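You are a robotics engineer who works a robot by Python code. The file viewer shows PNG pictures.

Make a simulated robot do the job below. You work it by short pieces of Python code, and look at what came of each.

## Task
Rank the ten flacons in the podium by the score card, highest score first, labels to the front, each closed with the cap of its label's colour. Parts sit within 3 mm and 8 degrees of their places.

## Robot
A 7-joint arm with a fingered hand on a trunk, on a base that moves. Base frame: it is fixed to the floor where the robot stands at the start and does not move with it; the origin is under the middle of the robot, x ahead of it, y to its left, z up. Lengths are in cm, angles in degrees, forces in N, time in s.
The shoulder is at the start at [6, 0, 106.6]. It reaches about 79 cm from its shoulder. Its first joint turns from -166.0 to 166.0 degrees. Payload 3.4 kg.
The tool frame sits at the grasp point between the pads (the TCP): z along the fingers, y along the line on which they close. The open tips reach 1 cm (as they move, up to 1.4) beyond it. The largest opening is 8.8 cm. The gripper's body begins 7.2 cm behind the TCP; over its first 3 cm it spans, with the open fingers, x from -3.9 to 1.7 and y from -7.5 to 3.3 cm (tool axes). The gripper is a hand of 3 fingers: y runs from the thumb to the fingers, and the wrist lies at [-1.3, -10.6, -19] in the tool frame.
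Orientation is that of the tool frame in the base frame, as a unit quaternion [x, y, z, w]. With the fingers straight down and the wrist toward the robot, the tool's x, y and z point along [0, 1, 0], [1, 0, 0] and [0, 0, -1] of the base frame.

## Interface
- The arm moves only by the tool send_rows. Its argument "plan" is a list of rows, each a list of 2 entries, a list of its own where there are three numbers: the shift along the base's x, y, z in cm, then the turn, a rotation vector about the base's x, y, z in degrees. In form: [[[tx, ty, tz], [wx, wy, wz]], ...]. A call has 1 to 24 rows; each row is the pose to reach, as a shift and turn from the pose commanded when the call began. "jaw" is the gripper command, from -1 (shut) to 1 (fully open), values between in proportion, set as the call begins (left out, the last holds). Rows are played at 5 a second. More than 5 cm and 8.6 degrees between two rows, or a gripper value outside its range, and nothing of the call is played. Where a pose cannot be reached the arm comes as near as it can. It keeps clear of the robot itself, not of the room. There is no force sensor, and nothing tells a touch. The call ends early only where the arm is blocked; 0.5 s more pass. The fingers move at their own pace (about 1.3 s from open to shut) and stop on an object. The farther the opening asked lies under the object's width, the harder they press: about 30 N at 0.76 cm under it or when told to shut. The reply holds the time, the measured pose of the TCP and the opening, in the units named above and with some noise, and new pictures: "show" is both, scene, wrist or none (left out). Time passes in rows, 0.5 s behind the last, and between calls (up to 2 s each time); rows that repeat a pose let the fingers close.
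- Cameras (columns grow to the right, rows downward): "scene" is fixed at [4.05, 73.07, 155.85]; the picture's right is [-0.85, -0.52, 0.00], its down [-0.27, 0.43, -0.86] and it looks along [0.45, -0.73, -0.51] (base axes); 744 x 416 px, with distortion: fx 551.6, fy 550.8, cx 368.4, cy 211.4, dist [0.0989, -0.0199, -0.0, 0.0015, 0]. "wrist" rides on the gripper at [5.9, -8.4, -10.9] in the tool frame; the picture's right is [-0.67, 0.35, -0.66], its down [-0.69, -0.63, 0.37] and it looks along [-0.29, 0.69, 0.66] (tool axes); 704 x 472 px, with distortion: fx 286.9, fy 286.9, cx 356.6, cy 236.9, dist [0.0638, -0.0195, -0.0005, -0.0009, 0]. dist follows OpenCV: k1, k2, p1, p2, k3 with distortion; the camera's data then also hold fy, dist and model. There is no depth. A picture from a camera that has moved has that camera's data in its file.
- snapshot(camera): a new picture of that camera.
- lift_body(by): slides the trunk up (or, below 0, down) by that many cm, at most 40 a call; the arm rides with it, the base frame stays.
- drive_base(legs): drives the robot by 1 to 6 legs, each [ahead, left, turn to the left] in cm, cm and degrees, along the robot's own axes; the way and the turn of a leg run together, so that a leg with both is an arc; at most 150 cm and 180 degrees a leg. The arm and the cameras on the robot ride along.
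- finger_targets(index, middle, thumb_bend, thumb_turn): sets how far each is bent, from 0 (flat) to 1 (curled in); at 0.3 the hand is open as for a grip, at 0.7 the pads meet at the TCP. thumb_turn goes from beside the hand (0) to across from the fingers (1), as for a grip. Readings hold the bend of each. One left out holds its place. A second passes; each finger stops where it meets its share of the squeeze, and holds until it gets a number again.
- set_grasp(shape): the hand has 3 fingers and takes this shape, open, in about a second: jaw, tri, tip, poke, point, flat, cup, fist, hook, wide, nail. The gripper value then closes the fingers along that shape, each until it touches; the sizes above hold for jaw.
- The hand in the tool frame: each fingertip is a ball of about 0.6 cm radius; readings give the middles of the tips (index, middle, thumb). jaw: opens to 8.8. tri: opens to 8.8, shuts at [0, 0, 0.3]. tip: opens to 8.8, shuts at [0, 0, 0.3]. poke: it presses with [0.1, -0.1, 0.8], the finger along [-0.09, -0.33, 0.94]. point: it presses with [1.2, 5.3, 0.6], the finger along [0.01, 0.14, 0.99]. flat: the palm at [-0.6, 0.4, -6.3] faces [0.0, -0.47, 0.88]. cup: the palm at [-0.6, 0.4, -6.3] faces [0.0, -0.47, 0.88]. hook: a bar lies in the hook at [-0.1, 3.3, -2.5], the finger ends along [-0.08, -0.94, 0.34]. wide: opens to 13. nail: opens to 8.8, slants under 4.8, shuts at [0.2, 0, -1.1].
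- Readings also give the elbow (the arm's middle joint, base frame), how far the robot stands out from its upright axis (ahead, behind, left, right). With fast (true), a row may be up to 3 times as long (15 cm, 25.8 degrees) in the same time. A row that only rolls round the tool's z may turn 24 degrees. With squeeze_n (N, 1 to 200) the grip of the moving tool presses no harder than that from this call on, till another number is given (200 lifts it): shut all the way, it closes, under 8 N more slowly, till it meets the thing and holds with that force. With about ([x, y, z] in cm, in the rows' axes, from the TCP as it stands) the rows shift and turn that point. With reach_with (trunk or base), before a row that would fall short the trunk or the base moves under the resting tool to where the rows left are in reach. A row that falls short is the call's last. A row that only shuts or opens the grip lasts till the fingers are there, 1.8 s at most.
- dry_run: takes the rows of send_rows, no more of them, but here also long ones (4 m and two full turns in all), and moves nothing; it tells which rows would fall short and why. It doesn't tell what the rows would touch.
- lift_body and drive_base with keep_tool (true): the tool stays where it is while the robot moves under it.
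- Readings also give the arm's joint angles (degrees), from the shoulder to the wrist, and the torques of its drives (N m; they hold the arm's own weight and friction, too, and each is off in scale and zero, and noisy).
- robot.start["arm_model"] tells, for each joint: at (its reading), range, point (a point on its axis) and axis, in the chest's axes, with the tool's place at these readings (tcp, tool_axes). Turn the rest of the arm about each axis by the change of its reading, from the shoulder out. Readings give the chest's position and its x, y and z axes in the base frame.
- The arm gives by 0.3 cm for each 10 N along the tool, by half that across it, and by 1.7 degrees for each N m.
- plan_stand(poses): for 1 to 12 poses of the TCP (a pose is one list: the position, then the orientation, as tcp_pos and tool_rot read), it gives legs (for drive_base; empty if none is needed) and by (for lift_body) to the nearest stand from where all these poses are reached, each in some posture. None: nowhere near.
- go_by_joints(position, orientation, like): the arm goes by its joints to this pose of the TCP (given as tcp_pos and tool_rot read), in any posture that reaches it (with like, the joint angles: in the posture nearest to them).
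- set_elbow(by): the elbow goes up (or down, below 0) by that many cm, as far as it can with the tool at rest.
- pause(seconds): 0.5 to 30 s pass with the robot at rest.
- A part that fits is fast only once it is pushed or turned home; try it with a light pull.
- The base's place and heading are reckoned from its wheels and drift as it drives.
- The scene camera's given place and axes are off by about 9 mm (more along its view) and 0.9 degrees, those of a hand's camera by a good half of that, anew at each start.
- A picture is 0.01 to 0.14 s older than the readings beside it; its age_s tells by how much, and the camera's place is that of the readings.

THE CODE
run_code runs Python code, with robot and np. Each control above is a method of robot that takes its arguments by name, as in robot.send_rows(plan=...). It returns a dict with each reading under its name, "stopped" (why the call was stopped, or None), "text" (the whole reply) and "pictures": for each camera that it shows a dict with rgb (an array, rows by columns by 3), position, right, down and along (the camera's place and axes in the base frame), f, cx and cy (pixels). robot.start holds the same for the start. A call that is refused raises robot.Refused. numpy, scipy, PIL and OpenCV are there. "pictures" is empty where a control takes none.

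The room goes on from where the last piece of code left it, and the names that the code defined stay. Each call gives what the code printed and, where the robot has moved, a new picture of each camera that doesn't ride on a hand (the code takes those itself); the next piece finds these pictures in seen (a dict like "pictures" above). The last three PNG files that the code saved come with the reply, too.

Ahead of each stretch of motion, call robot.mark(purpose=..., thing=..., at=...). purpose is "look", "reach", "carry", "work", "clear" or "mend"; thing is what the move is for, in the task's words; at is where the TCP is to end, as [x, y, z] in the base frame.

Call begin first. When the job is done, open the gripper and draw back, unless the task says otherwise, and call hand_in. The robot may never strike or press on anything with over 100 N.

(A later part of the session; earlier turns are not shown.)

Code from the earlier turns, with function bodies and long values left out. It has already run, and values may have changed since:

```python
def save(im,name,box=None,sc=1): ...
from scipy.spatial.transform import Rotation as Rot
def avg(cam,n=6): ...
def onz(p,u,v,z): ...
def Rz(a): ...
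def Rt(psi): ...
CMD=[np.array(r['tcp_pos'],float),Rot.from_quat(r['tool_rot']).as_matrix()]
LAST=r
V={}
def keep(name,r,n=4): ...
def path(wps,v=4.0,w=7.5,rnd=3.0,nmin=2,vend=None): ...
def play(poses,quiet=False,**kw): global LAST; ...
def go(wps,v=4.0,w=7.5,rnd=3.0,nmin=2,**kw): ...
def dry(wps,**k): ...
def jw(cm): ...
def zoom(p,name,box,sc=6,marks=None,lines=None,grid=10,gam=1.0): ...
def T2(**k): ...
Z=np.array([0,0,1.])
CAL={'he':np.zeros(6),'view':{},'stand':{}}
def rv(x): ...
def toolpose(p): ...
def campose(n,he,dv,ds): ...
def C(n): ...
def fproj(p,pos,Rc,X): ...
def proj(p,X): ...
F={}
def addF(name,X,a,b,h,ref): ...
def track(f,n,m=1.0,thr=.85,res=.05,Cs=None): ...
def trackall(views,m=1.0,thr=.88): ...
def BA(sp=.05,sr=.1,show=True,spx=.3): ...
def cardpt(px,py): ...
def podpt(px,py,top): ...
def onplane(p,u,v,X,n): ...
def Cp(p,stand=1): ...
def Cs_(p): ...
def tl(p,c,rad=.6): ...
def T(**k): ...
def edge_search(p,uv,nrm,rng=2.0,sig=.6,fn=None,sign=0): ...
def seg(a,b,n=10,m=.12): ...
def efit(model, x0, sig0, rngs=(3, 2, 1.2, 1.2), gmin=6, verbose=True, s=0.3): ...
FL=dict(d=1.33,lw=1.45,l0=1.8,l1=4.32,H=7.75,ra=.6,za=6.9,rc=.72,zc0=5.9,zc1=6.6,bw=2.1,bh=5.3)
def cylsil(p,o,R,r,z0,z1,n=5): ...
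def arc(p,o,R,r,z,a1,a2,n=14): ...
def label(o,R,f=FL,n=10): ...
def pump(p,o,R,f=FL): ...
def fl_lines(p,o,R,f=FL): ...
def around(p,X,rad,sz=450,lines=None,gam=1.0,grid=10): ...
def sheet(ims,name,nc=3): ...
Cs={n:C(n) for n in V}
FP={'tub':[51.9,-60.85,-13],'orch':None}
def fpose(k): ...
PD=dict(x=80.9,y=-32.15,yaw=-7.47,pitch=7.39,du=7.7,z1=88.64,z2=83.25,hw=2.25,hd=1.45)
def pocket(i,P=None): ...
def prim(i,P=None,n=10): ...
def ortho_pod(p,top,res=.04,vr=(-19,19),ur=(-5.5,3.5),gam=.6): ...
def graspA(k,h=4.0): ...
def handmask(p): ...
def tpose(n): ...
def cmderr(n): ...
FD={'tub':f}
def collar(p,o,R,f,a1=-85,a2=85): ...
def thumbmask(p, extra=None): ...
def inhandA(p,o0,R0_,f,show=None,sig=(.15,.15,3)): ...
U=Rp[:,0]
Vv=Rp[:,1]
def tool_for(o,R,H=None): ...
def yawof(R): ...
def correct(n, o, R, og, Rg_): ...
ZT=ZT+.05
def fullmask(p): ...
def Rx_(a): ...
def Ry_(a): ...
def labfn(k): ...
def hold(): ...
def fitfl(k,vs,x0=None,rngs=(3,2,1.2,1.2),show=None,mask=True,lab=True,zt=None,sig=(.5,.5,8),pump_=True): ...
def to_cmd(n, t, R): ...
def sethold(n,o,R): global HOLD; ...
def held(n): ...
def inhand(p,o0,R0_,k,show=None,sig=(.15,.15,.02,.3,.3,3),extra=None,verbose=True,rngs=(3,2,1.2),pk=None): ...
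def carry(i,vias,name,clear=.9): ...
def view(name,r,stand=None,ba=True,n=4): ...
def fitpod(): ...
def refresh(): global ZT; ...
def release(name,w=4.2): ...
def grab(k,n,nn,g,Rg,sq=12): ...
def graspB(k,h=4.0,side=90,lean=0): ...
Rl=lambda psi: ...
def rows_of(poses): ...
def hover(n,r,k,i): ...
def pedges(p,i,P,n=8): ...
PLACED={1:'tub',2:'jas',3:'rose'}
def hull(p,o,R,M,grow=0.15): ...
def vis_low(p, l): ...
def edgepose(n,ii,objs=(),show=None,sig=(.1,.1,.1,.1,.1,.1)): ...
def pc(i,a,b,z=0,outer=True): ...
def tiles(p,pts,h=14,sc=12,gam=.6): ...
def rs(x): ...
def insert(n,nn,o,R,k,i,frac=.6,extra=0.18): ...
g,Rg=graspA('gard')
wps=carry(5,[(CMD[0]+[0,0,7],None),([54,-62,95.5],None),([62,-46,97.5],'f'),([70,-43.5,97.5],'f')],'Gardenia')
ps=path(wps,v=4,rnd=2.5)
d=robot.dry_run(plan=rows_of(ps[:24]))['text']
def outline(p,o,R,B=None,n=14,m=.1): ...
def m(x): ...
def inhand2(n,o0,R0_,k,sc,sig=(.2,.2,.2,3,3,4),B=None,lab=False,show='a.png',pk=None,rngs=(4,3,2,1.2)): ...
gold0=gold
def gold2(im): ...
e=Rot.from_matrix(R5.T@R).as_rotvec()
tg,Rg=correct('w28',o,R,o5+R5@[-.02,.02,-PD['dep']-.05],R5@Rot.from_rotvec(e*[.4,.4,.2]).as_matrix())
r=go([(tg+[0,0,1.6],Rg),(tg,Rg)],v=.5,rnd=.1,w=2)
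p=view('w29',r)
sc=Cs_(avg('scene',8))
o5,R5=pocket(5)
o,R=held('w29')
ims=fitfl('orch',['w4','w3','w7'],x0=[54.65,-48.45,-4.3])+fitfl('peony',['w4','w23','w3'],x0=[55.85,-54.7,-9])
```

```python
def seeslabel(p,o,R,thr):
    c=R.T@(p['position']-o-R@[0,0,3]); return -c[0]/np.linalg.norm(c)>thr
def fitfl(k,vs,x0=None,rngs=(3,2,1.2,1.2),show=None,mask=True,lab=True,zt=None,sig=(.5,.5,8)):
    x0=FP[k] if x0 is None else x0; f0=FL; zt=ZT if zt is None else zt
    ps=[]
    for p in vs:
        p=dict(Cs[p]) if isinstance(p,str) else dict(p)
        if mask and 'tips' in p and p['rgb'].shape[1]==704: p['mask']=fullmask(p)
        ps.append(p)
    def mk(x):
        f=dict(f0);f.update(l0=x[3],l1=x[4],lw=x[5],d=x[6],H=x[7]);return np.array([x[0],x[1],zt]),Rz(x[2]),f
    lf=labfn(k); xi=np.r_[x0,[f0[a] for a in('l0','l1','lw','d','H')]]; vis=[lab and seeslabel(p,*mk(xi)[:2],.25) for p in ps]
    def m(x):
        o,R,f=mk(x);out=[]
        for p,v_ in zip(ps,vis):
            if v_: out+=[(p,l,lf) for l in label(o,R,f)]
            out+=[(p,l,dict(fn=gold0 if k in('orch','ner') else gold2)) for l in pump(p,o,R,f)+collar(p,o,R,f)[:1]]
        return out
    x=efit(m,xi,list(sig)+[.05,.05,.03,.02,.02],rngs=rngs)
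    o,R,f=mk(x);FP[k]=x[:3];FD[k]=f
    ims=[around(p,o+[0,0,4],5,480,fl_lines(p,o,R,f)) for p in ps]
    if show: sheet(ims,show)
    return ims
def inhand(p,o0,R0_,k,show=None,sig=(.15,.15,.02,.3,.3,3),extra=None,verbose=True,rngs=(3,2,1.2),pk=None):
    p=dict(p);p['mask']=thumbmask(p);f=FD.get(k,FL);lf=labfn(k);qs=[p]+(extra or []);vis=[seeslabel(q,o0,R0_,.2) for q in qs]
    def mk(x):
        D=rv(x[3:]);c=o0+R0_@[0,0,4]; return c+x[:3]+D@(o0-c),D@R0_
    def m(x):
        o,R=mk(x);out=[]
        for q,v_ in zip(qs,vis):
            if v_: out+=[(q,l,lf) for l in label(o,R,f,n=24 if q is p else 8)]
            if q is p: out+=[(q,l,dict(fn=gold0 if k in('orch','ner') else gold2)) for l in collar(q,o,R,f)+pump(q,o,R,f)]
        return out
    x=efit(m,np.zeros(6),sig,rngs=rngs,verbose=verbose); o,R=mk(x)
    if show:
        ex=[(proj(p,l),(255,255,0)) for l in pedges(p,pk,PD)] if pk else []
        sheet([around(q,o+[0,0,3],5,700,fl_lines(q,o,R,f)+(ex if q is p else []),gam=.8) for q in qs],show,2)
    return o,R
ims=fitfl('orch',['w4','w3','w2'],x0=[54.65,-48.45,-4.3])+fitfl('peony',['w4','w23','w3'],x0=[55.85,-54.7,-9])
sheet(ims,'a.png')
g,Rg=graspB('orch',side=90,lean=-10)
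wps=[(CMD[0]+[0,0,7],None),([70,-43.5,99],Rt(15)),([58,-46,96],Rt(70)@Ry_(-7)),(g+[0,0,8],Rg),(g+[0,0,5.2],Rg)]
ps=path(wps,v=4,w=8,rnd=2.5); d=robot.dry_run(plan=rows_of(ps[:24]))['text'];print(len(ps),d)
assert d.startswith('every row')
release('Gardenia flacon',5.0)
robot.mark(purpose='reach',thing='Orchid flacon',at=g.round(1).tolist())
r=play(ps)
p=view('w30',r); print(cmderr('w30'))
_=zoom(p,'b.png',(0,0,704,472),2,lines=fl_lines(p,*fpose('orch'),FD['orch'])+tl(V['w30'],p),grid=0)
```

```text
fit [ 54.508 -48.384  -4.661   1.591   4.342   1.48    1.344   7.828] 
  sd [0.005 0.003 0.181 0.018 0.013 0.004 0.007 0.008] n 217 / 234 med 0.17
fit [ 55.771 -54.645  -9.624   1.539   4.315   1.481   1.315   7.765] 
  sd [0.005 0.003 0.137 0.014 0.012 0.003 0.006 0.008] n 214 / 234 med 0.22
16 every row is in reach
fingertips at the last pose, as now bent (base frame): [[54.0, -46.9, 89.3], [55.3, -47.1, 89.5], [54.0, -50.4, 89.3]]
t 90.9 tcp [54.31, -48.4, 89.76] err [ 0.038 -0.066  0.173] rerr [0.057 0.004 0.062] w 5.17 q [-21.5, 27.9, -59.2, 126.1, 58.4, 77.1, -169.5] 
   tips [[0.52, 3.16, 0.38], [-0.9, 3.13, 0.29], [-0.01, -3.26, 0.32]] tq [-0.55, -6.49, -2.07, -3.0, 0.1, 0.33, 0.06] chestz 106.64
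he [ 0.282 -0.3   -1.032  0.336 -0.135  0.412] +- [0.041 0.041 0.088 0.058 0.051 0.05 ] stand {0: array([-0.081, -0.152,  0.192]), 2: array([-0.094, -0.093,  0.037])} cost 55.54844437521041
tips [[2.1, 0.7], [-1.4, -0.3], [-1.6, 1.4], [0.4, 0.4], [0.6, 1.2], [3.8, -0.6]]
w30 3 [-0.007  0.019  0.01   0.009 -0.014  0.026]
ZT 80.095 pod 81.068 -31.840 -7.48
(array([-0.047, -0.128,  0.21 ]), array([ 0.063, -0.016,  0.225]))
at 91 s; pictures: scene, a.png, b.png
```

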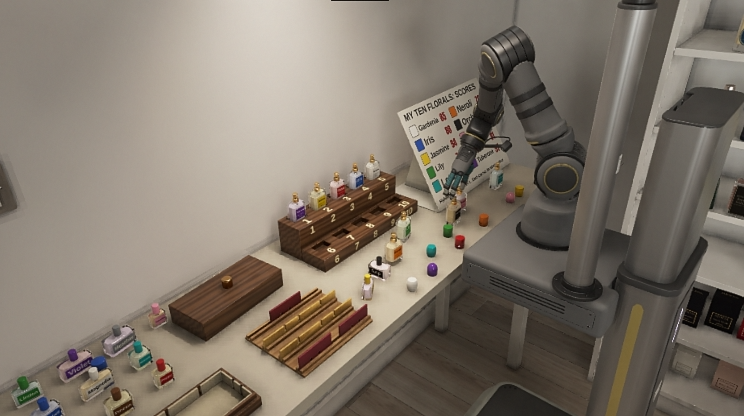

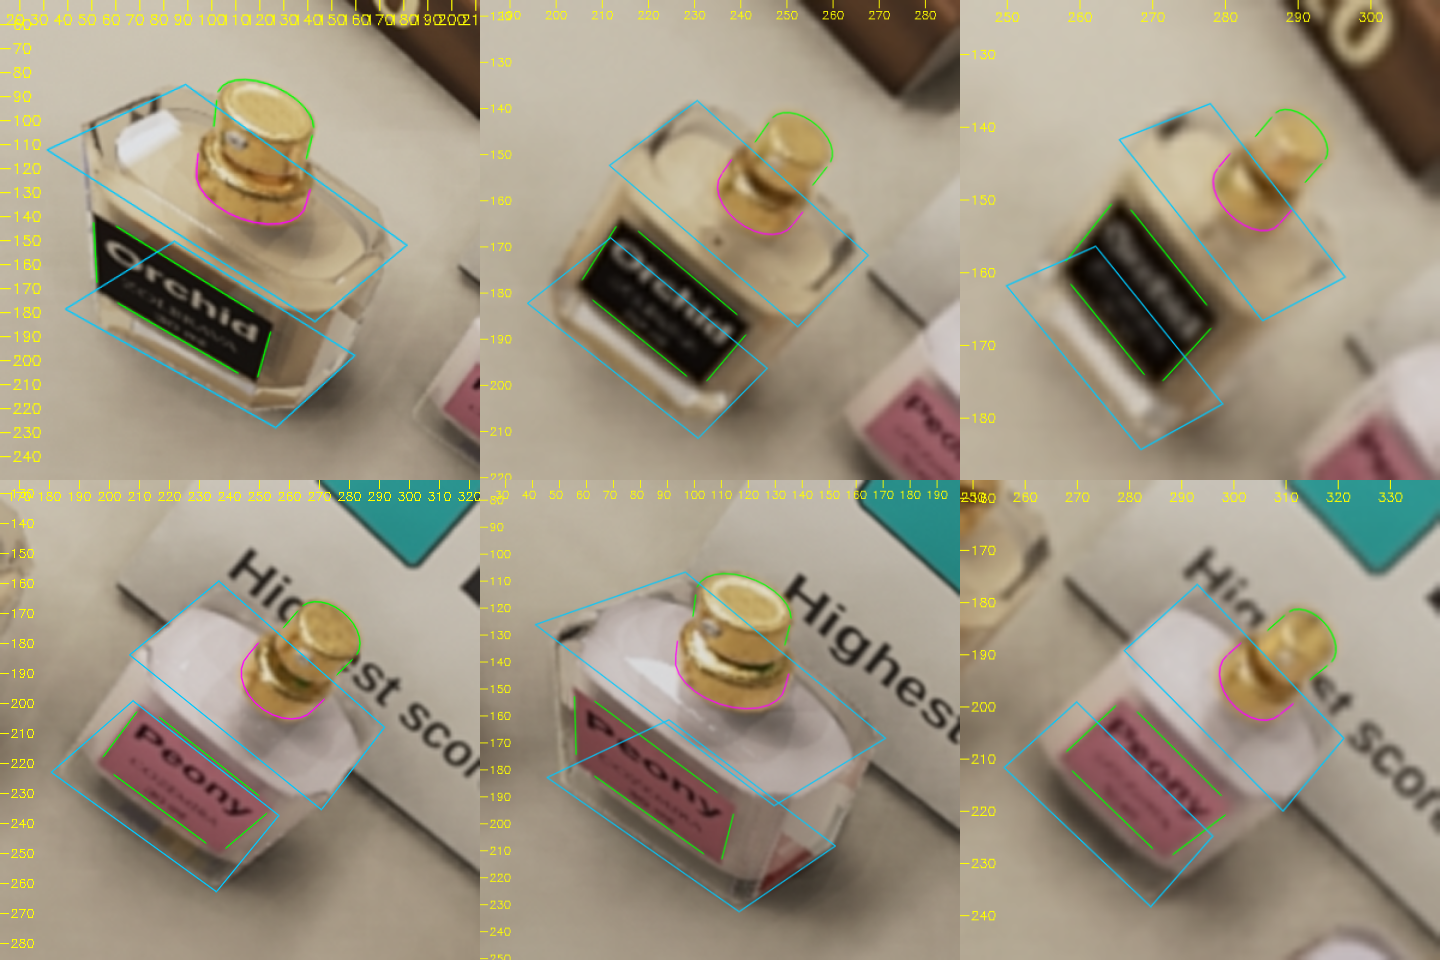

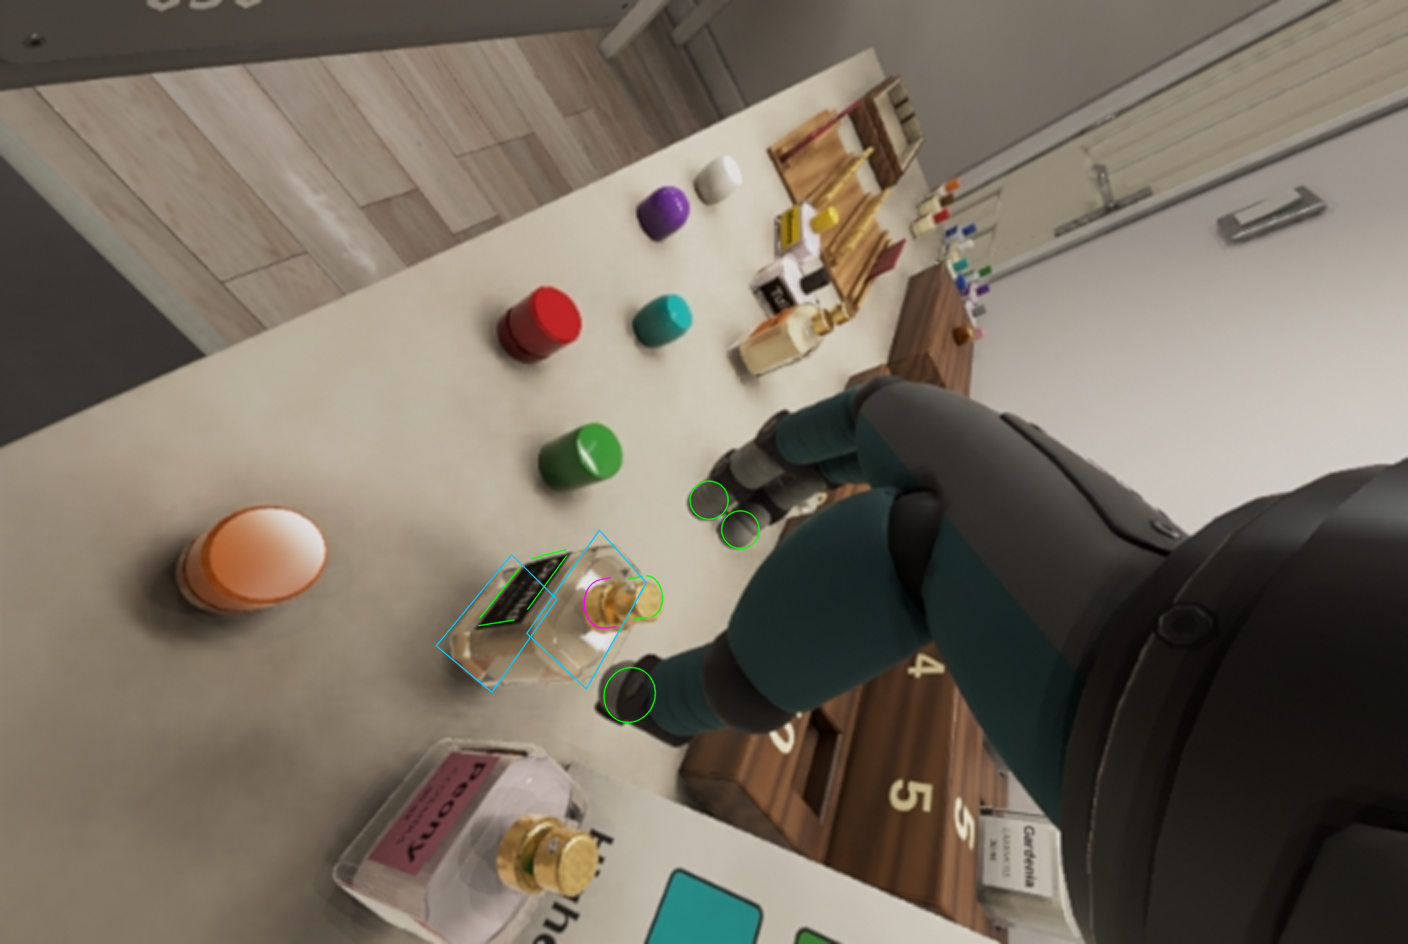

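```python
old=FP['orch'].copy()
ims=fitfl('orch',['w30','w4','w3']); assert np.linalg.norm(FP['orch'][:2]-old[:2])<.3
g,Rg=graspB('orch',side=90,lean=-10,h=4.1); g=g+Rg[:,1]*.05
dry([to_cmd('w30',g,Rg)])
grab('orch','w30','w31',g,Rg,sq=14)
```

```text
fit [ 54.558 -48.397  -4.771   1.565   4.31    1.485   1.345   7.806] 
  sd [0.006 0.003 0.184 0.018 0.014 0.004 0.007 0.009] n 190 / 234 med 0.22
every row is in reach
fingertips at the last pose, as now bent (base frame): [[54.2, -45.1, 83.8], [55.6, -45.2, 84.2], [54.2, -51.4, 84.0]]
t 93.6 tcp [54.49, -48.19, 84.47] err [ 0.117 -0.02   0.223] rerr [ 0.046 -0.01  -0.07 ] w 3.72 q [-0.3, 29.7, -35.0, 126.0, 58.6, 65.7, -172.6] 
   tips [[0.51, 2.42, 0.31], [-0.93, 2.37, 0.28], [0.11, -2.64, 0.18]] tq [-0.08, -7.52, -1.17, -3.03, 0.19, 0.5, 0.04] chestz 106.6
few features 2
ZT 80.095 pod 81.069 -31.839 -7.48
(array([-0.005, -0.114,  0.372]), array([ 0.002, -0.075, -0.033]))
fit [ 0.079 -0.006 -0.009  0.332  0.646  0.314] 
  sd [0.013 0.014 0.018 0.158 0.111 0.136] n 109 / 144 med 0.1
HOLD [ 0.564 -0.072  4.504] [ 8.12   8.718 89.17 ]
at 94 s; pictures: scene, a.png
```

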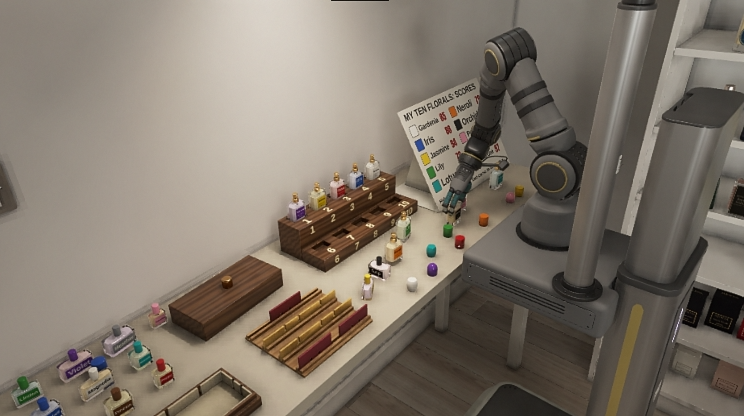

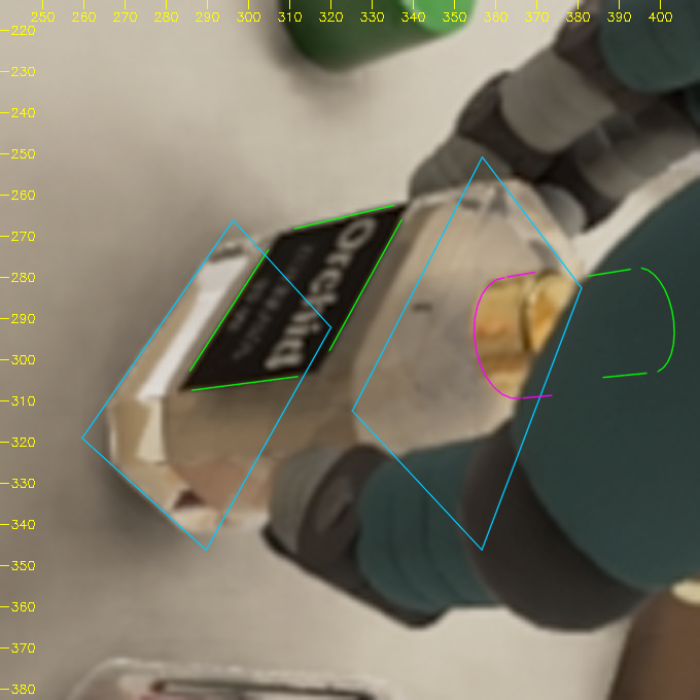

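```python
wps=carry(6,[(CMD[0]+[0,0,6],None),([57,-43,94.5],'f'),([69,-22,94.5],'f')],'Orchid')
ps=path(wps,v=4,rnd=2.5); d=robot.dry_run(plan=rows_of(ps[:24]))['text'];print(len(ps),d)
assert d.startswith('every row')
r=play(ps)
o,R=hover('w32',r,'orch',6)
save(Cs['w32']['rgb'],'b.png',None,2)
```

```text
14 every row is in reach
fingertips at the last pose, as now bent (base frame): [[75.0, -13.6, 88.5], [76.3, -13.7, 88.8], [74.8, -18.6, 88.8]]
t 96.9 tcp [74.95, -15.95, 88.91] err [-0.113 -0.017  0.055] rerr [-0.064  0.133  0.068] w 3.6 q [-33.2, 40.9, -14.5, 88.0, 62.4, 44.2, -113.2] 
   tips [[0.54, 2.2, 0.36], [-0.92, 2.34, 0.26], [0.09, -2.66, 0.24]] tq [0.51, -12.09, -0.42, -4.68, 0.44, 0.01, 0.0] chestz 106.52
few features 1
ZT 80.095 pod 81.067 -31.839 -7.48
(array([-0.234, -0.101,  0.271]), array([0.004, 0.169, 0.141]))
fit [ 0.007 -0.05  -0.055  1.096  0.339 -0.759] 
  sd [0.017 0.016 0.024 0.197 0.133 0.149] n 138 / 176 med 0.13
HOLD [ 0.593 -0.047  4.553] [ 7.753  9.877 89.989]
offset in pocket frame [-0.211  0.     0.916] [ 1.027  0.645 -0.616]
at 97 s; pictures: scene, a.png, b.png
```

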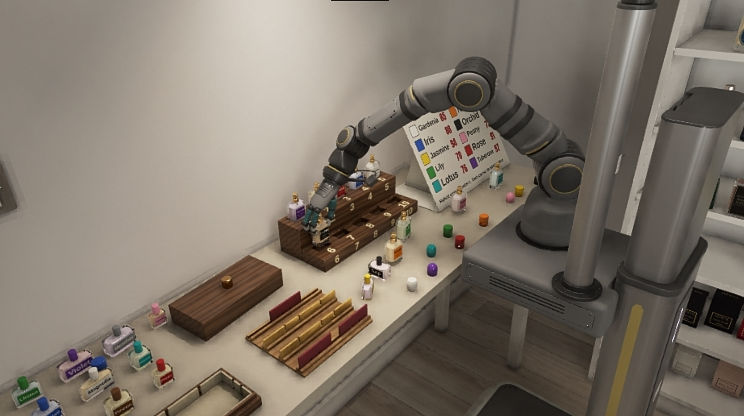

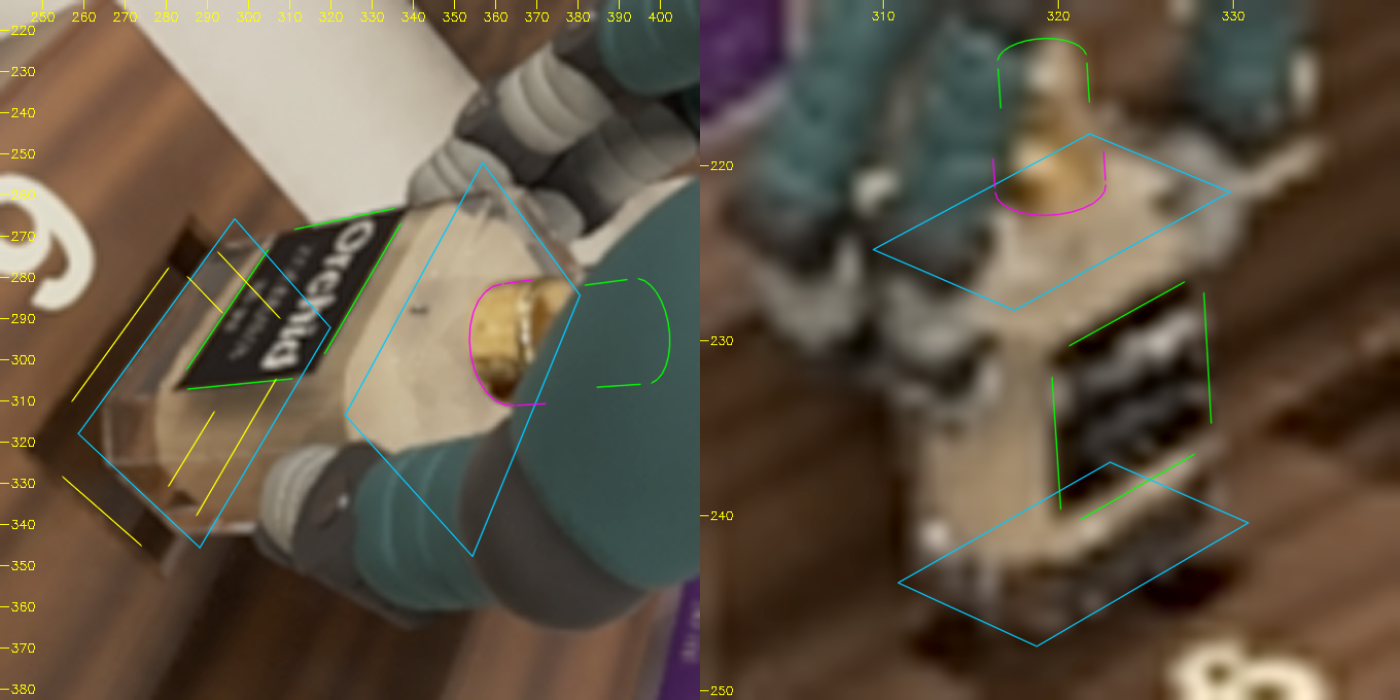

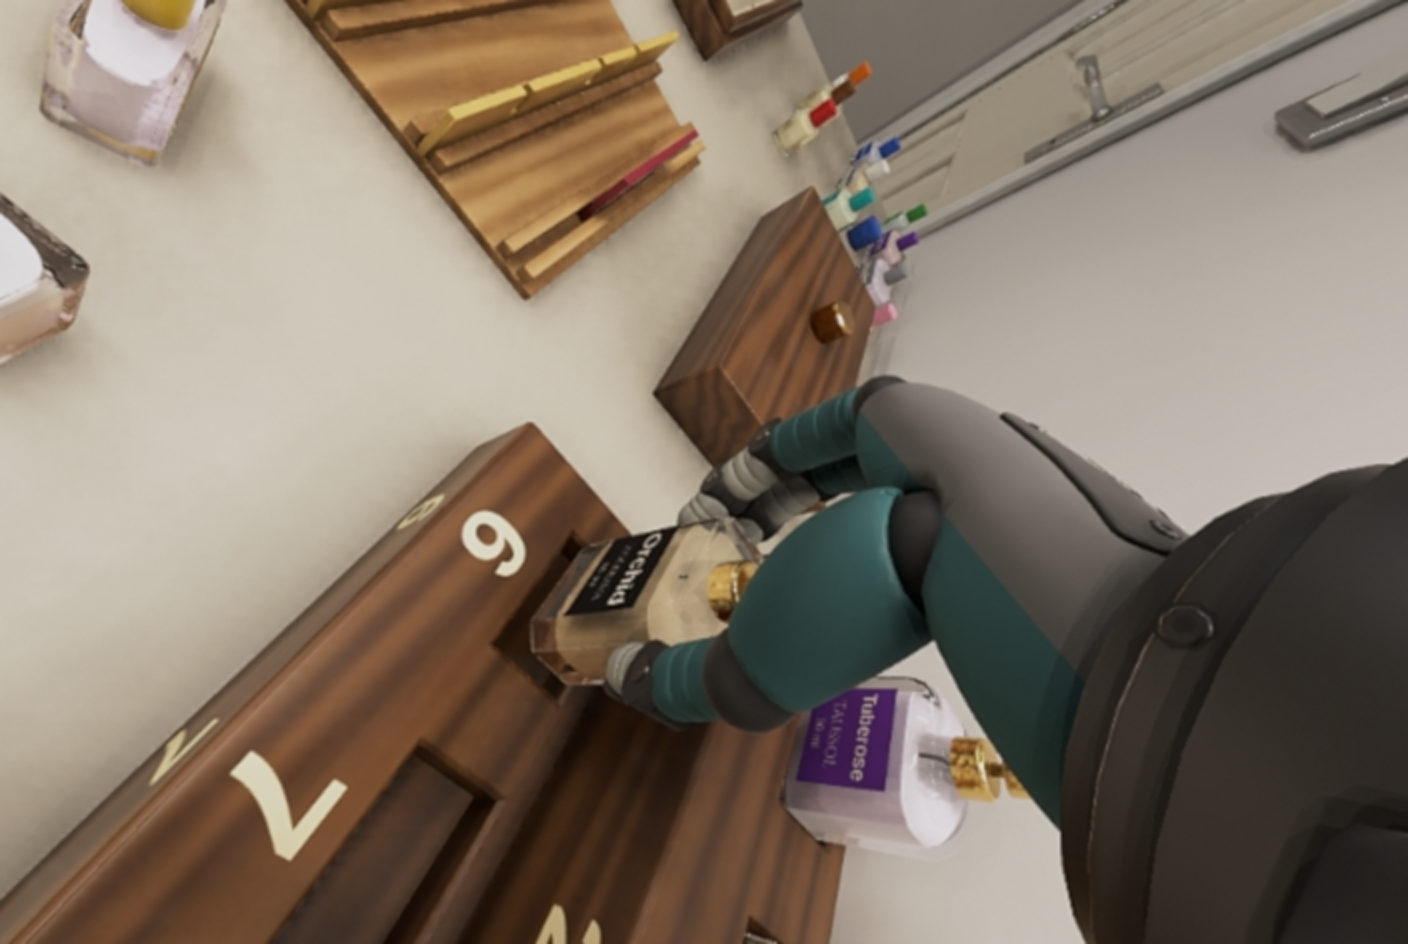

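```python
def reref(k,n):
    f_=F[k]; u=f_['obs'].get(n,proj(Cs[n],f_['X'])[0]); f_['obs']={n:u}; f_['ref']=n; f_['h']=1.45
reref('t6','w32');reref('t7','w32')
addF('f7',onplane(Cs['w11'],277.5,131,F['f6']['X'],U),-Vv,-Z,1.2,'w11')
addF('f8',onplane(Cs['w11'],323,207.5,F['f6']['X'],U),-Vv,-Z,1.2,'w11')
reref('t5','w25');reref('t10','w3')
trackall(list(V),.6); BA(show=False); refresh()
print({k:list(F[k]['obs']) for k in ('t5','t6','t7','t10','f7','f8')}, CAL['view']['w32'])
def _view(name,r,stand=1,ba=True,n=4):
    p=keep(name,r,n); p['stand']=stand; C(name)
    if ba:
        trackall([name],.7); nobs=sum(name in f['obs'] for f in F.values())
        if nobs>=1: BA(show=False); print(name,nobs,CAL['view'][name])
        else: print('few features',nobs)
    Cs.update({k:C(k) for k in V}); return Cs[name]
sc=Cs_(avg('scene',6));o6,R6=pocket(6)
o,R=inhand(Cs['w32'],*held('w32'),'orch','a.png',sig=(.1,.1,.05,1,1,2),extra=[sc],pk=6); sethold('w32',o,R)
print((o-o6)@R6,np.degrees(Rot.from_matrix(R6.T@R).as_rotvec()))
assert np.abs(((o-o6)@R6)[:2]).max()<.35
o,R=insert('w32','w33',o,R,'orch',6,extra=.08)
```

```text
he [ 0.232 -0.291 -0.985  0.353 -0.102  0.376] +- [0.032 0.03  0.08  0.053 0.047 0.044] stand {0: array([-0.082, -0.178,  0.181]), 2: array([-0.101, -0.077,  0.032])} cost 62.37701667981234
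tips [[2.2, 0.1], [-1.2, -0.8], [-1.5, 0.8], [0.5, -0.1], [0.5, 0.7], [3.7, -0.9]]
ZT 80.069 pod 81.053 -31.860 -7.46
{'t5': ['w25', 'w3', 's', 'w26', 'w27', 'w28', 'w29', 'w30'], 't6': ['w32', 's', 'w7', 'w11'], 't7': ['w32', 's', 'w7', 'w8', 'w11', 'w12'], 't10': ['w3', 'w1', 'w2', 's', 'w31'], 'f7': ['w11', 's', 'w7', 'w8', 'w12', 'w32'], 'f8': ['w11', 's', 'w7', 'w8', 'w12']} [ 0.064  0.03  -0.009  0.018 -0.022 -0.009]
fit [ 0.002 -0.039  0.017  0.02  -0.094 -0.161] 
  sd [0.015 0.014 0.021 0.198 0.131 0.144] n 138 / 176 med 0.14
HOLD [ 0.576 -0.083  4.539] [ 7.67   9.824 90.157]
[-0.118  0.043  0.95 ] [ 1.081  0.533 -0.813]
offset [-0.118  0.043  0.95 ]
t 98.3 tcp [75.11, -15.95, 86.7] err [-0.043 -0.009  0.331] rerr [ 0.204 -0.059 -0.317] w 3.59 q [-31.9, 44.0, -12.8, 87.5, 64.0, 42.3, -116.5] 
   tips [[0.54, 2.2, 0.36], [-0.92, 2.34, 0.26], [-0.05, -2.81, 0.27]] tq [1.27, -11.06, -0.89, -3.75, 0.09, -0.36, -0.09] chestz 106.53
he [ 0.217 -0.298 -0.968  0.356 -0.101  0.364] +- [0.029 0.027 0.078 0.053 0.046 0.043] stand {0: array([-0.09 , -0.194,  0.188]), 2: array([-0.106, -0.076,  0.034])} cost 66.63849167828124
tips [[2.3, -0.1], [-1.1, -1.1], [-1.4, 0.5], [0.6, -0.4], [0.6, 0.4], [3.7, -1.3]]
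w33 4 [ 0.062 -0.001  0.077  0.002  0.014  0.006]
ZT 80.049 pod 81.038 -31.867 -7.43
(array([-0.116, -0.104,  0.333]), array([ 0.233,  0.128, -0.26 ]))
fit [ 0.003 -0.026  0.103 -0.068  1.853  1.258] 
  sd [0.015 0.014 0.021 0.201 0.137 0.163] n 130 / 176 med 0.13
offset in pocket frame [-0.034 -0.054 -1.337] [0.331 2.054 0.839]
at 98 s; pictures: scene, a.png
```

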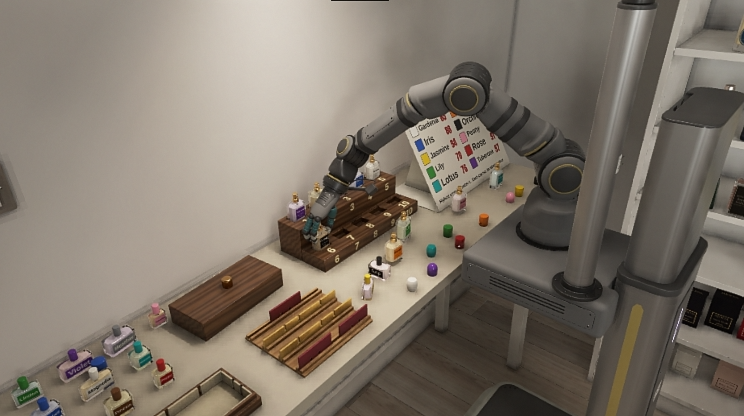

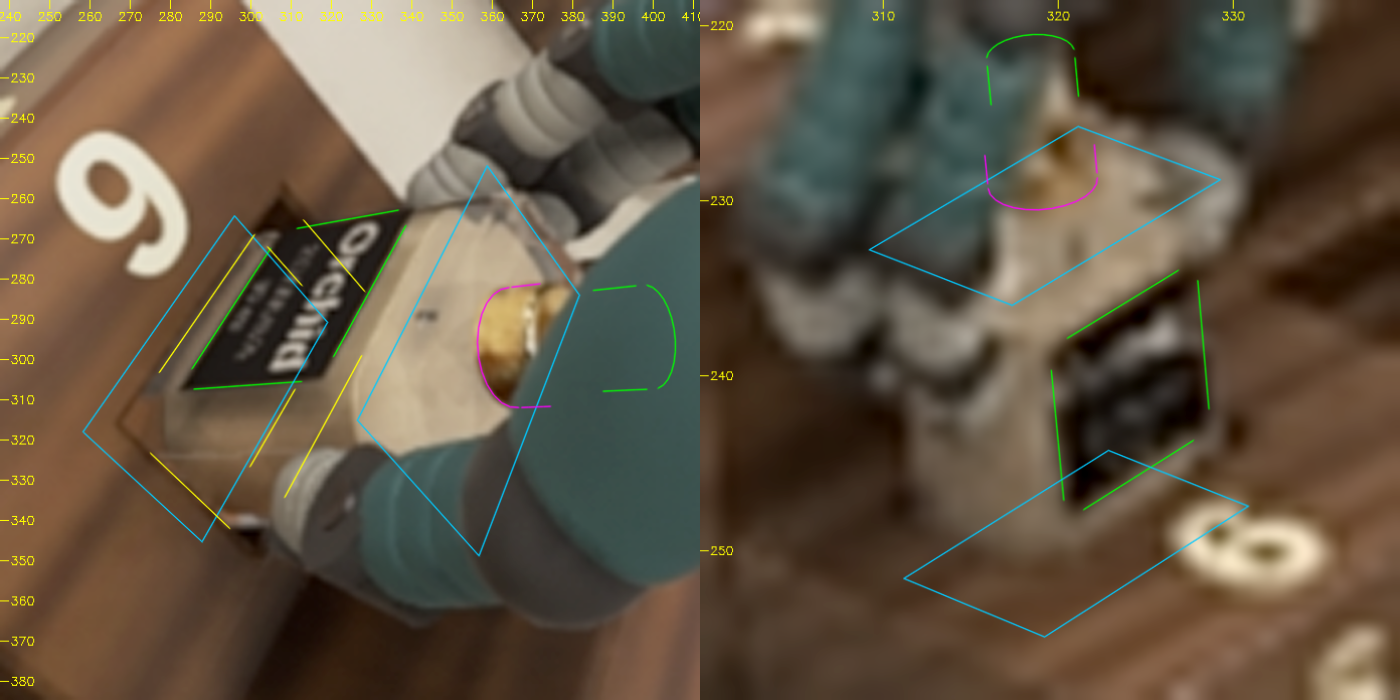

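```python
PLACED[6]='orch'
ims=fitfl('ner',['w11','w7','w12'])+fitfl('lily',['w7','w2','w8'])
print('tulip cap top',T(w11=(111,88),s=(378.7,257),w0=(306.5,82)))
for z in (83.3,83.8): print(z,[onz(Cs['w11'],*u,z) for u in ((162,116),(82,152),(17,98),(121,71))])
print([onz(Cs['w11'],*u,ZT) for u in ((71,172),(150,135))])
sheet(ims,'a.png')
g,Rg=graspB('ner',side=90,lean=-10,h=4.1); print(g+np.array([[.52,3.2,.3],[-.9,3.2,.3],[0,-3.3,.3]])@Rg.T)
```

```text
fit [ 59.173 -24.042 -10.405   1.603   4.306   1.464   1.334   7.813] 
  sd [0.005 0.002 0.117 0.012 0.01  0.002 0.007 0.007] n 224 / 234 med 0.23
fit [ 62.269 -34.345   4.374   1.632   4.269   1.408   1.402   7.774] 
  sd [0.006 0.004 0.247 0.019 0.019 0.006 0.01  0.012] n 172 / 194 med 0.2
tulip cap top (array([ 59.082, -17.108,  84.865]), [array([1.6, 1.7]), array([0.2, 0.5]), array([ 0.2, -0.6])])
83.3 [array([ 61.054, -18.512,  83.3  ]), array([ 56.691, -18.372,  83.3  ]), array([ 56.636, -15.777,  83.3  ]), array([ 61.133, -16.066,  83.3  ])]
83.8 [array([ 60.721, -18.601,  83.8  ]), array([ 56.487, -18.465,  83.8  ]), array([ 56.434, -15.946,  83.8  ]), array([ 60.798, -16.227,  83.8  ])]
[array([ 56.861, -18.321,  80.049]), array([ 61.6  , -18.524,  80.049])]
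[[ 59.068 -20.739  84.026]
 [ 60.444 -20.992  84.272]
 [ 58.398 -27.225  84.116]]
at 98 s; pictures: a.png
```

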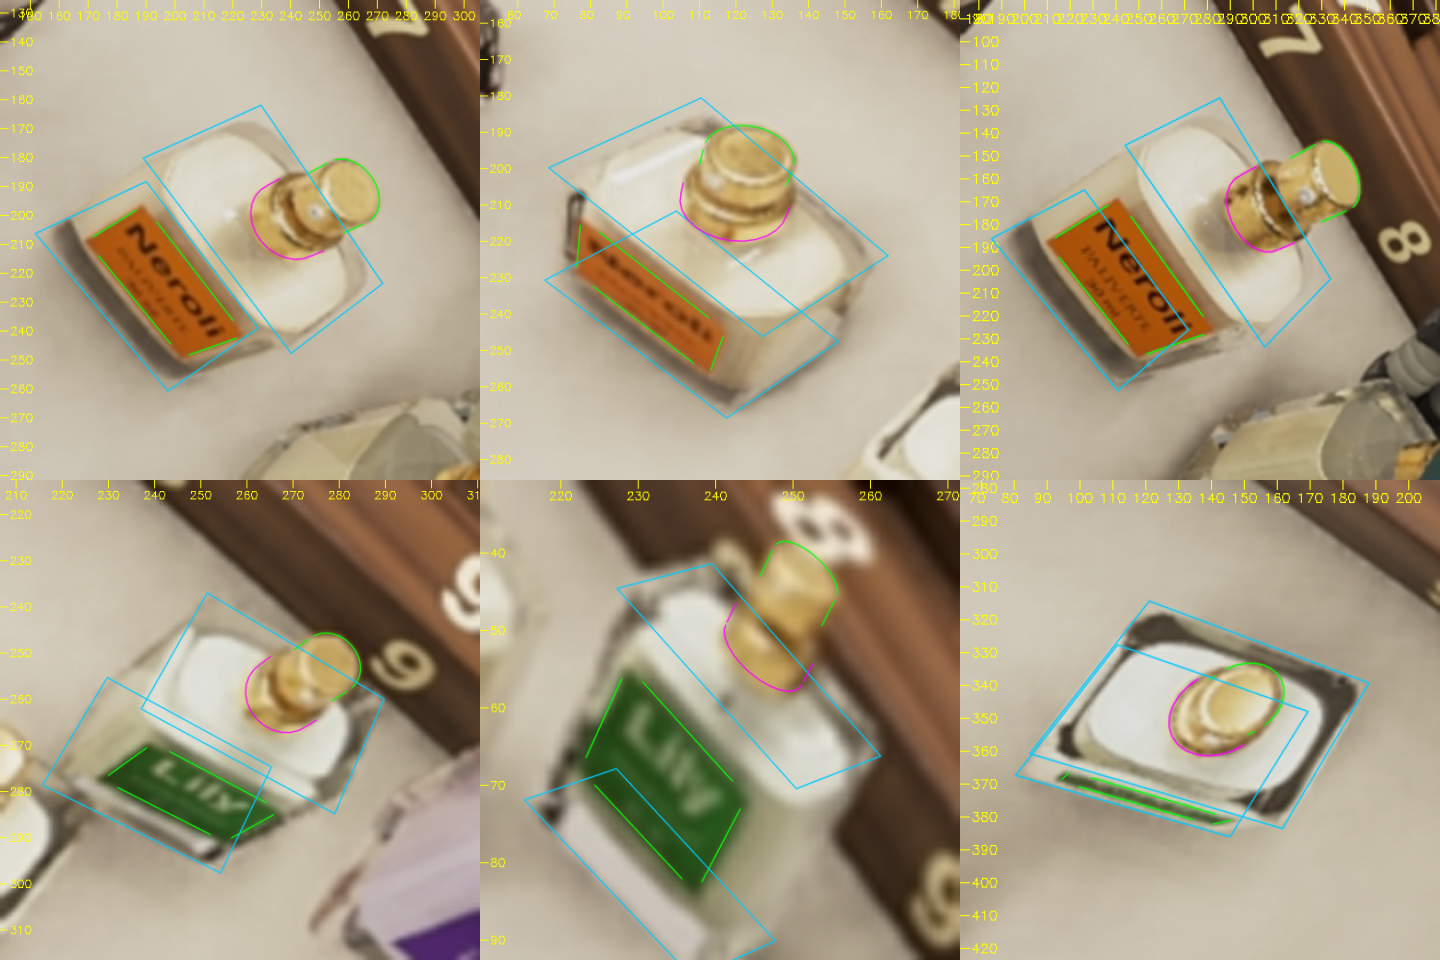

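```python
g,Rg=graspB('ner',side=90,lean=-10,h=3.7)
hv=np.r_[g[:2],89.4]
wps=[(CMD[0]+[0,0,6.3],None),(hv+[5,2,4],Rg),(hv+[0,0,2],Rg),(hv,Rg)]
ps=path(wps,v=4,w=8,rnd=2); d=robot.dry_run(plan=rows_of(ps[:24]))['text'];print(len(ps),d)
assert d.startswith('every row')
release('Orchid flacon',5.3)
robot.mark(purpose='reach',thing='Neroli flacon',at=g.round(1).tolist())
r=play(ps)
p=view('w34',r); print(cmderr('w34'))
_=zoom(p,'b.png',(0,0,704,472),2,lines=fl_lines(p,*fpose('ner'),FD['ner'])+tl(V['w34'],p),grid=0)
```

```text
9 every row is in reach
fingertips at the last pose, as now bent (base frame): [[58.9, -21.8, 89.1], [60.3, -21.9, 89.3], [58.5, -26.7, 89.3]]
t 102.5 tcp [59.06, -24.16, 89.42] err [ 0.117 -0.19   0.02 ] rerr [-0.12   0.101  0.025] w 5.32 q [-30.8, 10.1, -16.4, 134.8, 71.5, 36.7, -135.6] 
   tips [[0.36, 3.16, 0.37], [-0.86, 3.21, 0.29], [-0.04, -3.42, 0.35]] tq [-0.04, -5.98, 0.07, -3.93, 0.27, 0.26, 0.04] chestz 106.48
he [ 0.224 -0.307 -0.974  0.355 -0.111  0.372] +- [0.027 0.026 0.077 0.051 0.044 0.042] stand {0: array([-0.097, -0.187,  0.193]), 2: array([-0.099, -0.073,  0.029])} cost 68.23229081464243
tips [[2.3, -0.2], [-1.1, -1.1], [-1.4, 0.5], [0.6, -0.5], [0.7, 0.3], [3.8, -1.4]]
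w34 5 [ 0.022 -0.045  0.015  0.002 -0.03  -0.061]
ZT 80.050 pod 81.033 -31.864 -7.44
(array([ 0.003, -0.321,  0.156]), array([-0.326,  0.155, -0.077]))
at 102 s; pictures: scene, b.png
```

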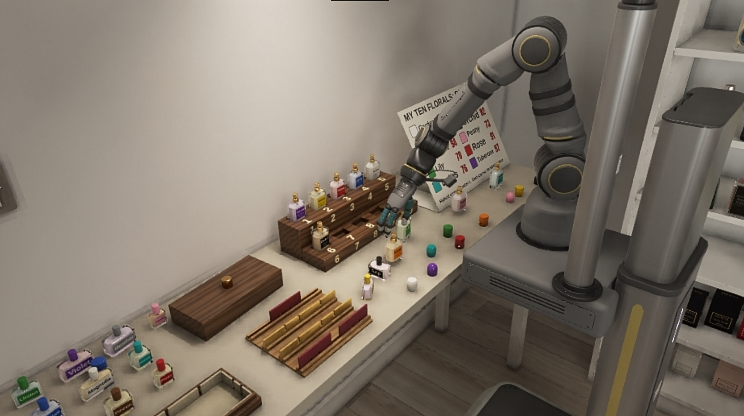

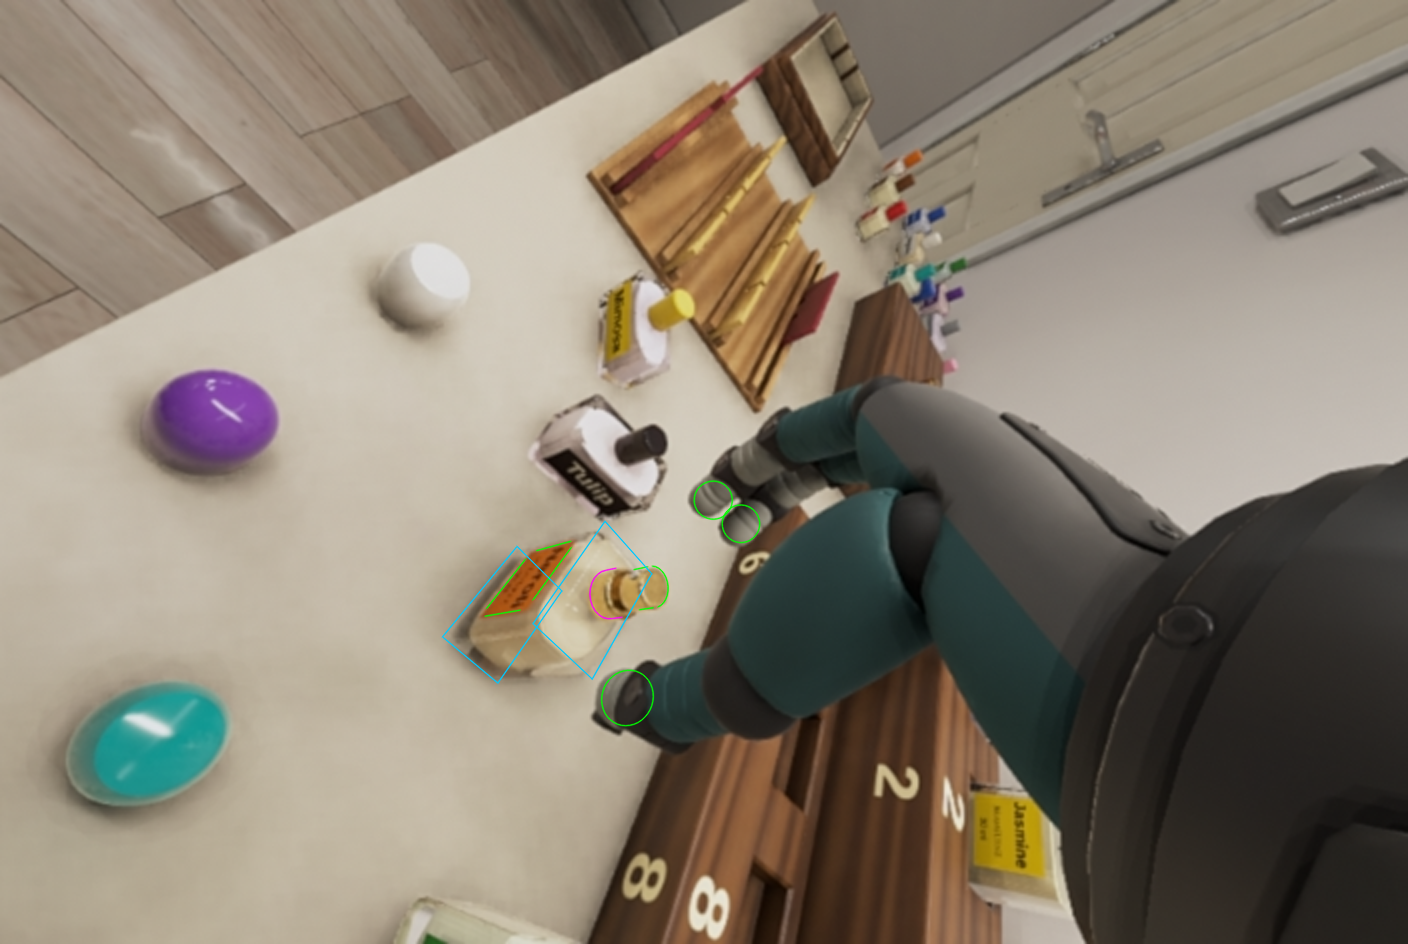

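```python
old=FP['ner'].copy()
ims=fitfl('ner',['w34','w11','w12']); assert np.linalg.norm(FP['ner'][:2]-old[:2])<.3
g,Rg=graspB('ner',side=90,lean=-10,h=3.6)
grab('ner','w34','w35',g,Rg,sq=14)
assert 3.4<LAST['width']<4.2
wps=carry(7,[(CMD[0]+[0,0,4],None),(CMD[0]+[5,0,7.5],'f')],'Neroli')
ps=path(wps,v=3,rnd=2); d=robot.dry_run(plan=rows_of(ps[:24]))['text'];print(len(ps),d)
assert d.startswith('every row')
r=play(ps)
o,R=hover('w36',r,'ner',7)
```

```text
fit [ 59.207 -24.05  -10.439   1.543   4.258   1.469   1.337   7.776] 
  sd [0.006 0.002 0.123 0.012 0.01  0.003 0.008 0.007] n 215 / 234 med 0.24
t 105.6 tcp [58.96, -23.82, 83.78] err [-0.015 -0.163  0.023] rerr [ 0.133  0.204 -0.082] w 3.51 q [-30.7, 22.5, -15.7, 134.5, 90.9, 37.4, -155.8] 
   tips [[0.42, 2.28, 0.32], [-0.88, 2.36, 0.34], [0.04, -2.55, 0.25]] tq [-0.01, -7.55, -0.24, -3.09, 0.14, 0.37, 0.07] chestz 106.51
he [ 0.228 -0.318 -0.976  0.351 -0.124  0.375] +- [0.027 0.025 0.077 0.051 0.043 0.042] stand {0: array([-0.106, -0.181,  0.197]), 2: array([-0.094, -0.07 ,  0.027])} cost 71.15449962617352
tips [[2.3, -0.2], [-1.1, -1.2], [-1.4, 0.4], [0.6, -0.5], [0.8, 0.1], [3.9, -1.7]]
w35 1 [ 0.051 -0.046  0.067  0.003 -0.057 -0.041]
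ZT 80.041 pod 81.025 -31.863 -7.43
(array([-0.041, -0.119, -0.031]), array([ 0.003,  0.224, -0.147]))
fit [ 0.025 -0.    -0.022  0.42  -0.291 -0.217] 
  sd [0.015 0.013 0.019 0.18  0.121 0.144] n 96 / 144 med 0.15
HOLD [ 0.283 -0.204  3.712] [ 7.478  7.702 89.926]
9 every row is in reach
fingertips at the last pose, as now bent (base frame): [[73.9, -20.9, 87.7], [75.2, -21.1, 87.9], [73.7, -25.8, 87.8]]
t 108.4 tcp [74.22, -22.99, 88.15] err [0.226 0.184 0.173] rerr [-0.029  0.118  0.026] w 3.45 q [-28.0, 39.4, -19.0, 93.6, 65.9, 50.8, -124.1] 
   tips [[0.48, 2.19, 0.27], [-0.88, 2.36, 0.34], [0.04, -2.55, 0.25]] tq [0.36, -12.17, -1.05, -4.33, 0.36, 0.25, -0.02] chestz 106.53
he [ 0.223 -0.309 -0.967  0.355 -0.121  0.379] +- [0.025 0.024 0.076 0.051 0.043 0.041] stand {0: array([-0.105, -0.184,  0.2  ]), 2: array([-0.094, -0.071,  0.026])} cost 72.83740589418458
tips [[2.3, -0.3], [-1.1, -1.2], [-1.4, 0.4], [0.7, -0.6], [0.7, 0.2], [3.9, -1.5]]
w36 5 [-0.019  0.059  0.01   0.002  0.008  0.025]
ZT 80.030 pod 81.032 -31.871 -7.44
(array([ 0.011, -0.019,  0.211]), array([ 0.078,  0.158, -0.044]))
fit [-0.029  0.051  0.001  1.571 -0.114  1.63 ] 
  sd [0.015 0.015 0.022 0.265 0.136 0.156] n 132 / 176 med 0.15
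HOLD [ 0.325 -0.048  3.703] [ 6.188  9.076 88.415]
offset in pocket frame [-0.016  0.254  0.923] [1.627 0.259 1.595]
at 108 s; pictures: scene, a.png
```

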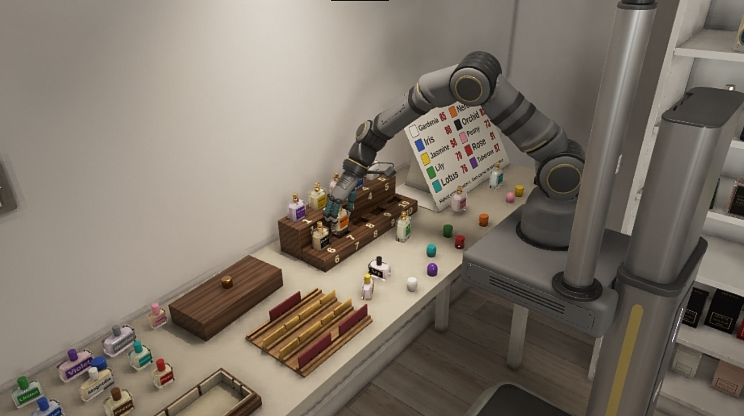

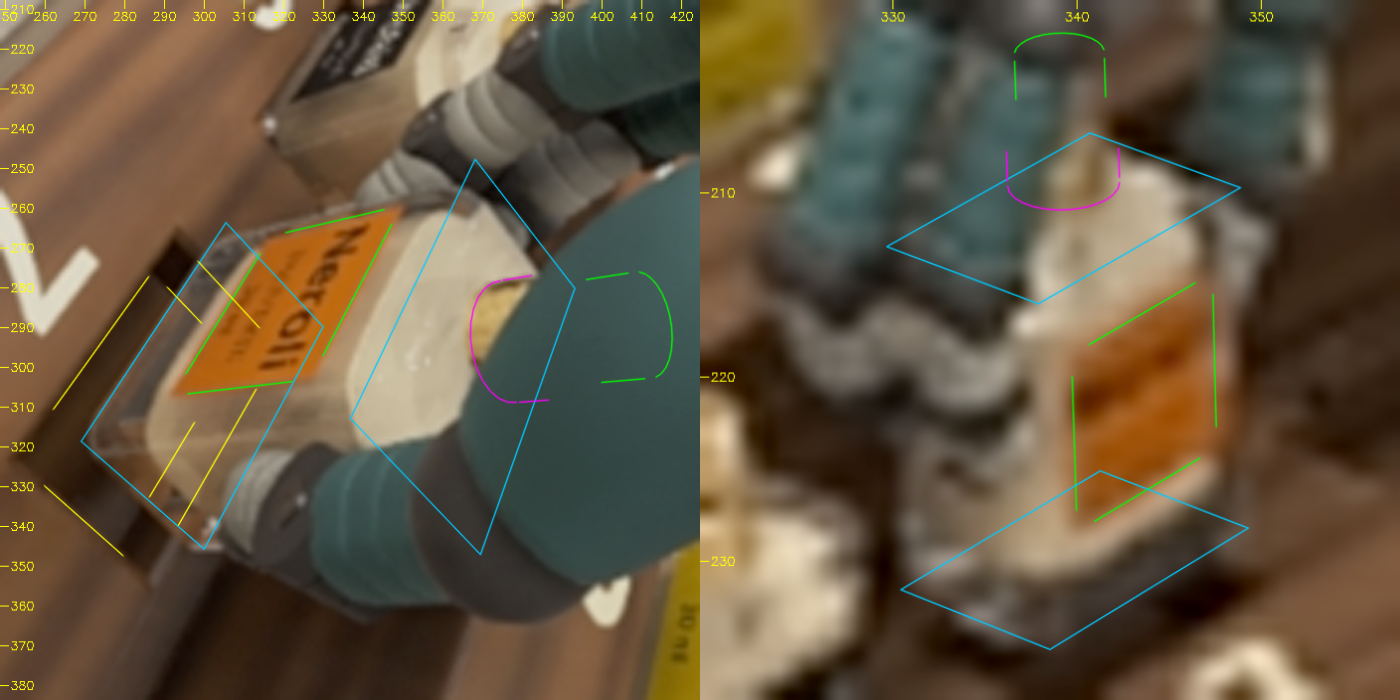

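```python
o7,R7=pocket(7)
o,R=insert('w36','w37',o+R7@[0,-.06,0],R,'ner',7,extra=.08)
```

```text
offset [-0.016  0.194  0.923]
t 109.9 tcp [74.03, -23.32, 85.83] err [ 0.041 -0.024  0.307] rerr [0.041 0.059 0.153] w 3.45 q [-27.6, 41.5, -17.8, 94.6, 67.8, 47.4, -125.9] 
   tips [[0.48, 2.19, 0.27], [-0.88, 2.36, 0.34], [0.04, -2.55, 0.25]] tq [0.4, -9.55, -0.76, -3.78, 0.13, -0.05, 0.03] chestz 106.54
he [ 0.218 -0.309 -0.963  0.354 -0.12   0.378] +- [0.025 0.023 0.076 0.05  0.043 0.04 ] stand {0: array([-0.101, -0.181,  0.195]), 2: array([-0.093, -0.071,  0.025])} cost 73.92560439270692
tips [[2.3, -0.3], [-1.1, -1.2], [-1.4, 0.3], [0.7, -0.6], [0.7, 0.1], [3.8, -1.6]]
w37 6 [ 0.039  0.013  0.019 -0.002 -0.008 -0.011]
ZT 80.025 pod 81.031 -31.875 -7.44
(array([-0.153, -0.068,  0.416]), array([-0.034,  0.172,  0.104]))
fit [-0.022 -0.032  0.045 -0.202 -0.436 -0.47 ] 
  sd [0.017 0.015 0.024 0.28  0.141 0.159] n 129 / 176 med 0.13
offset in pocket frame [-0.138 -0.057 -1.274] [ 0.39  -0.354 -0.319]
at 110 s; pictures: scene, a.png
```

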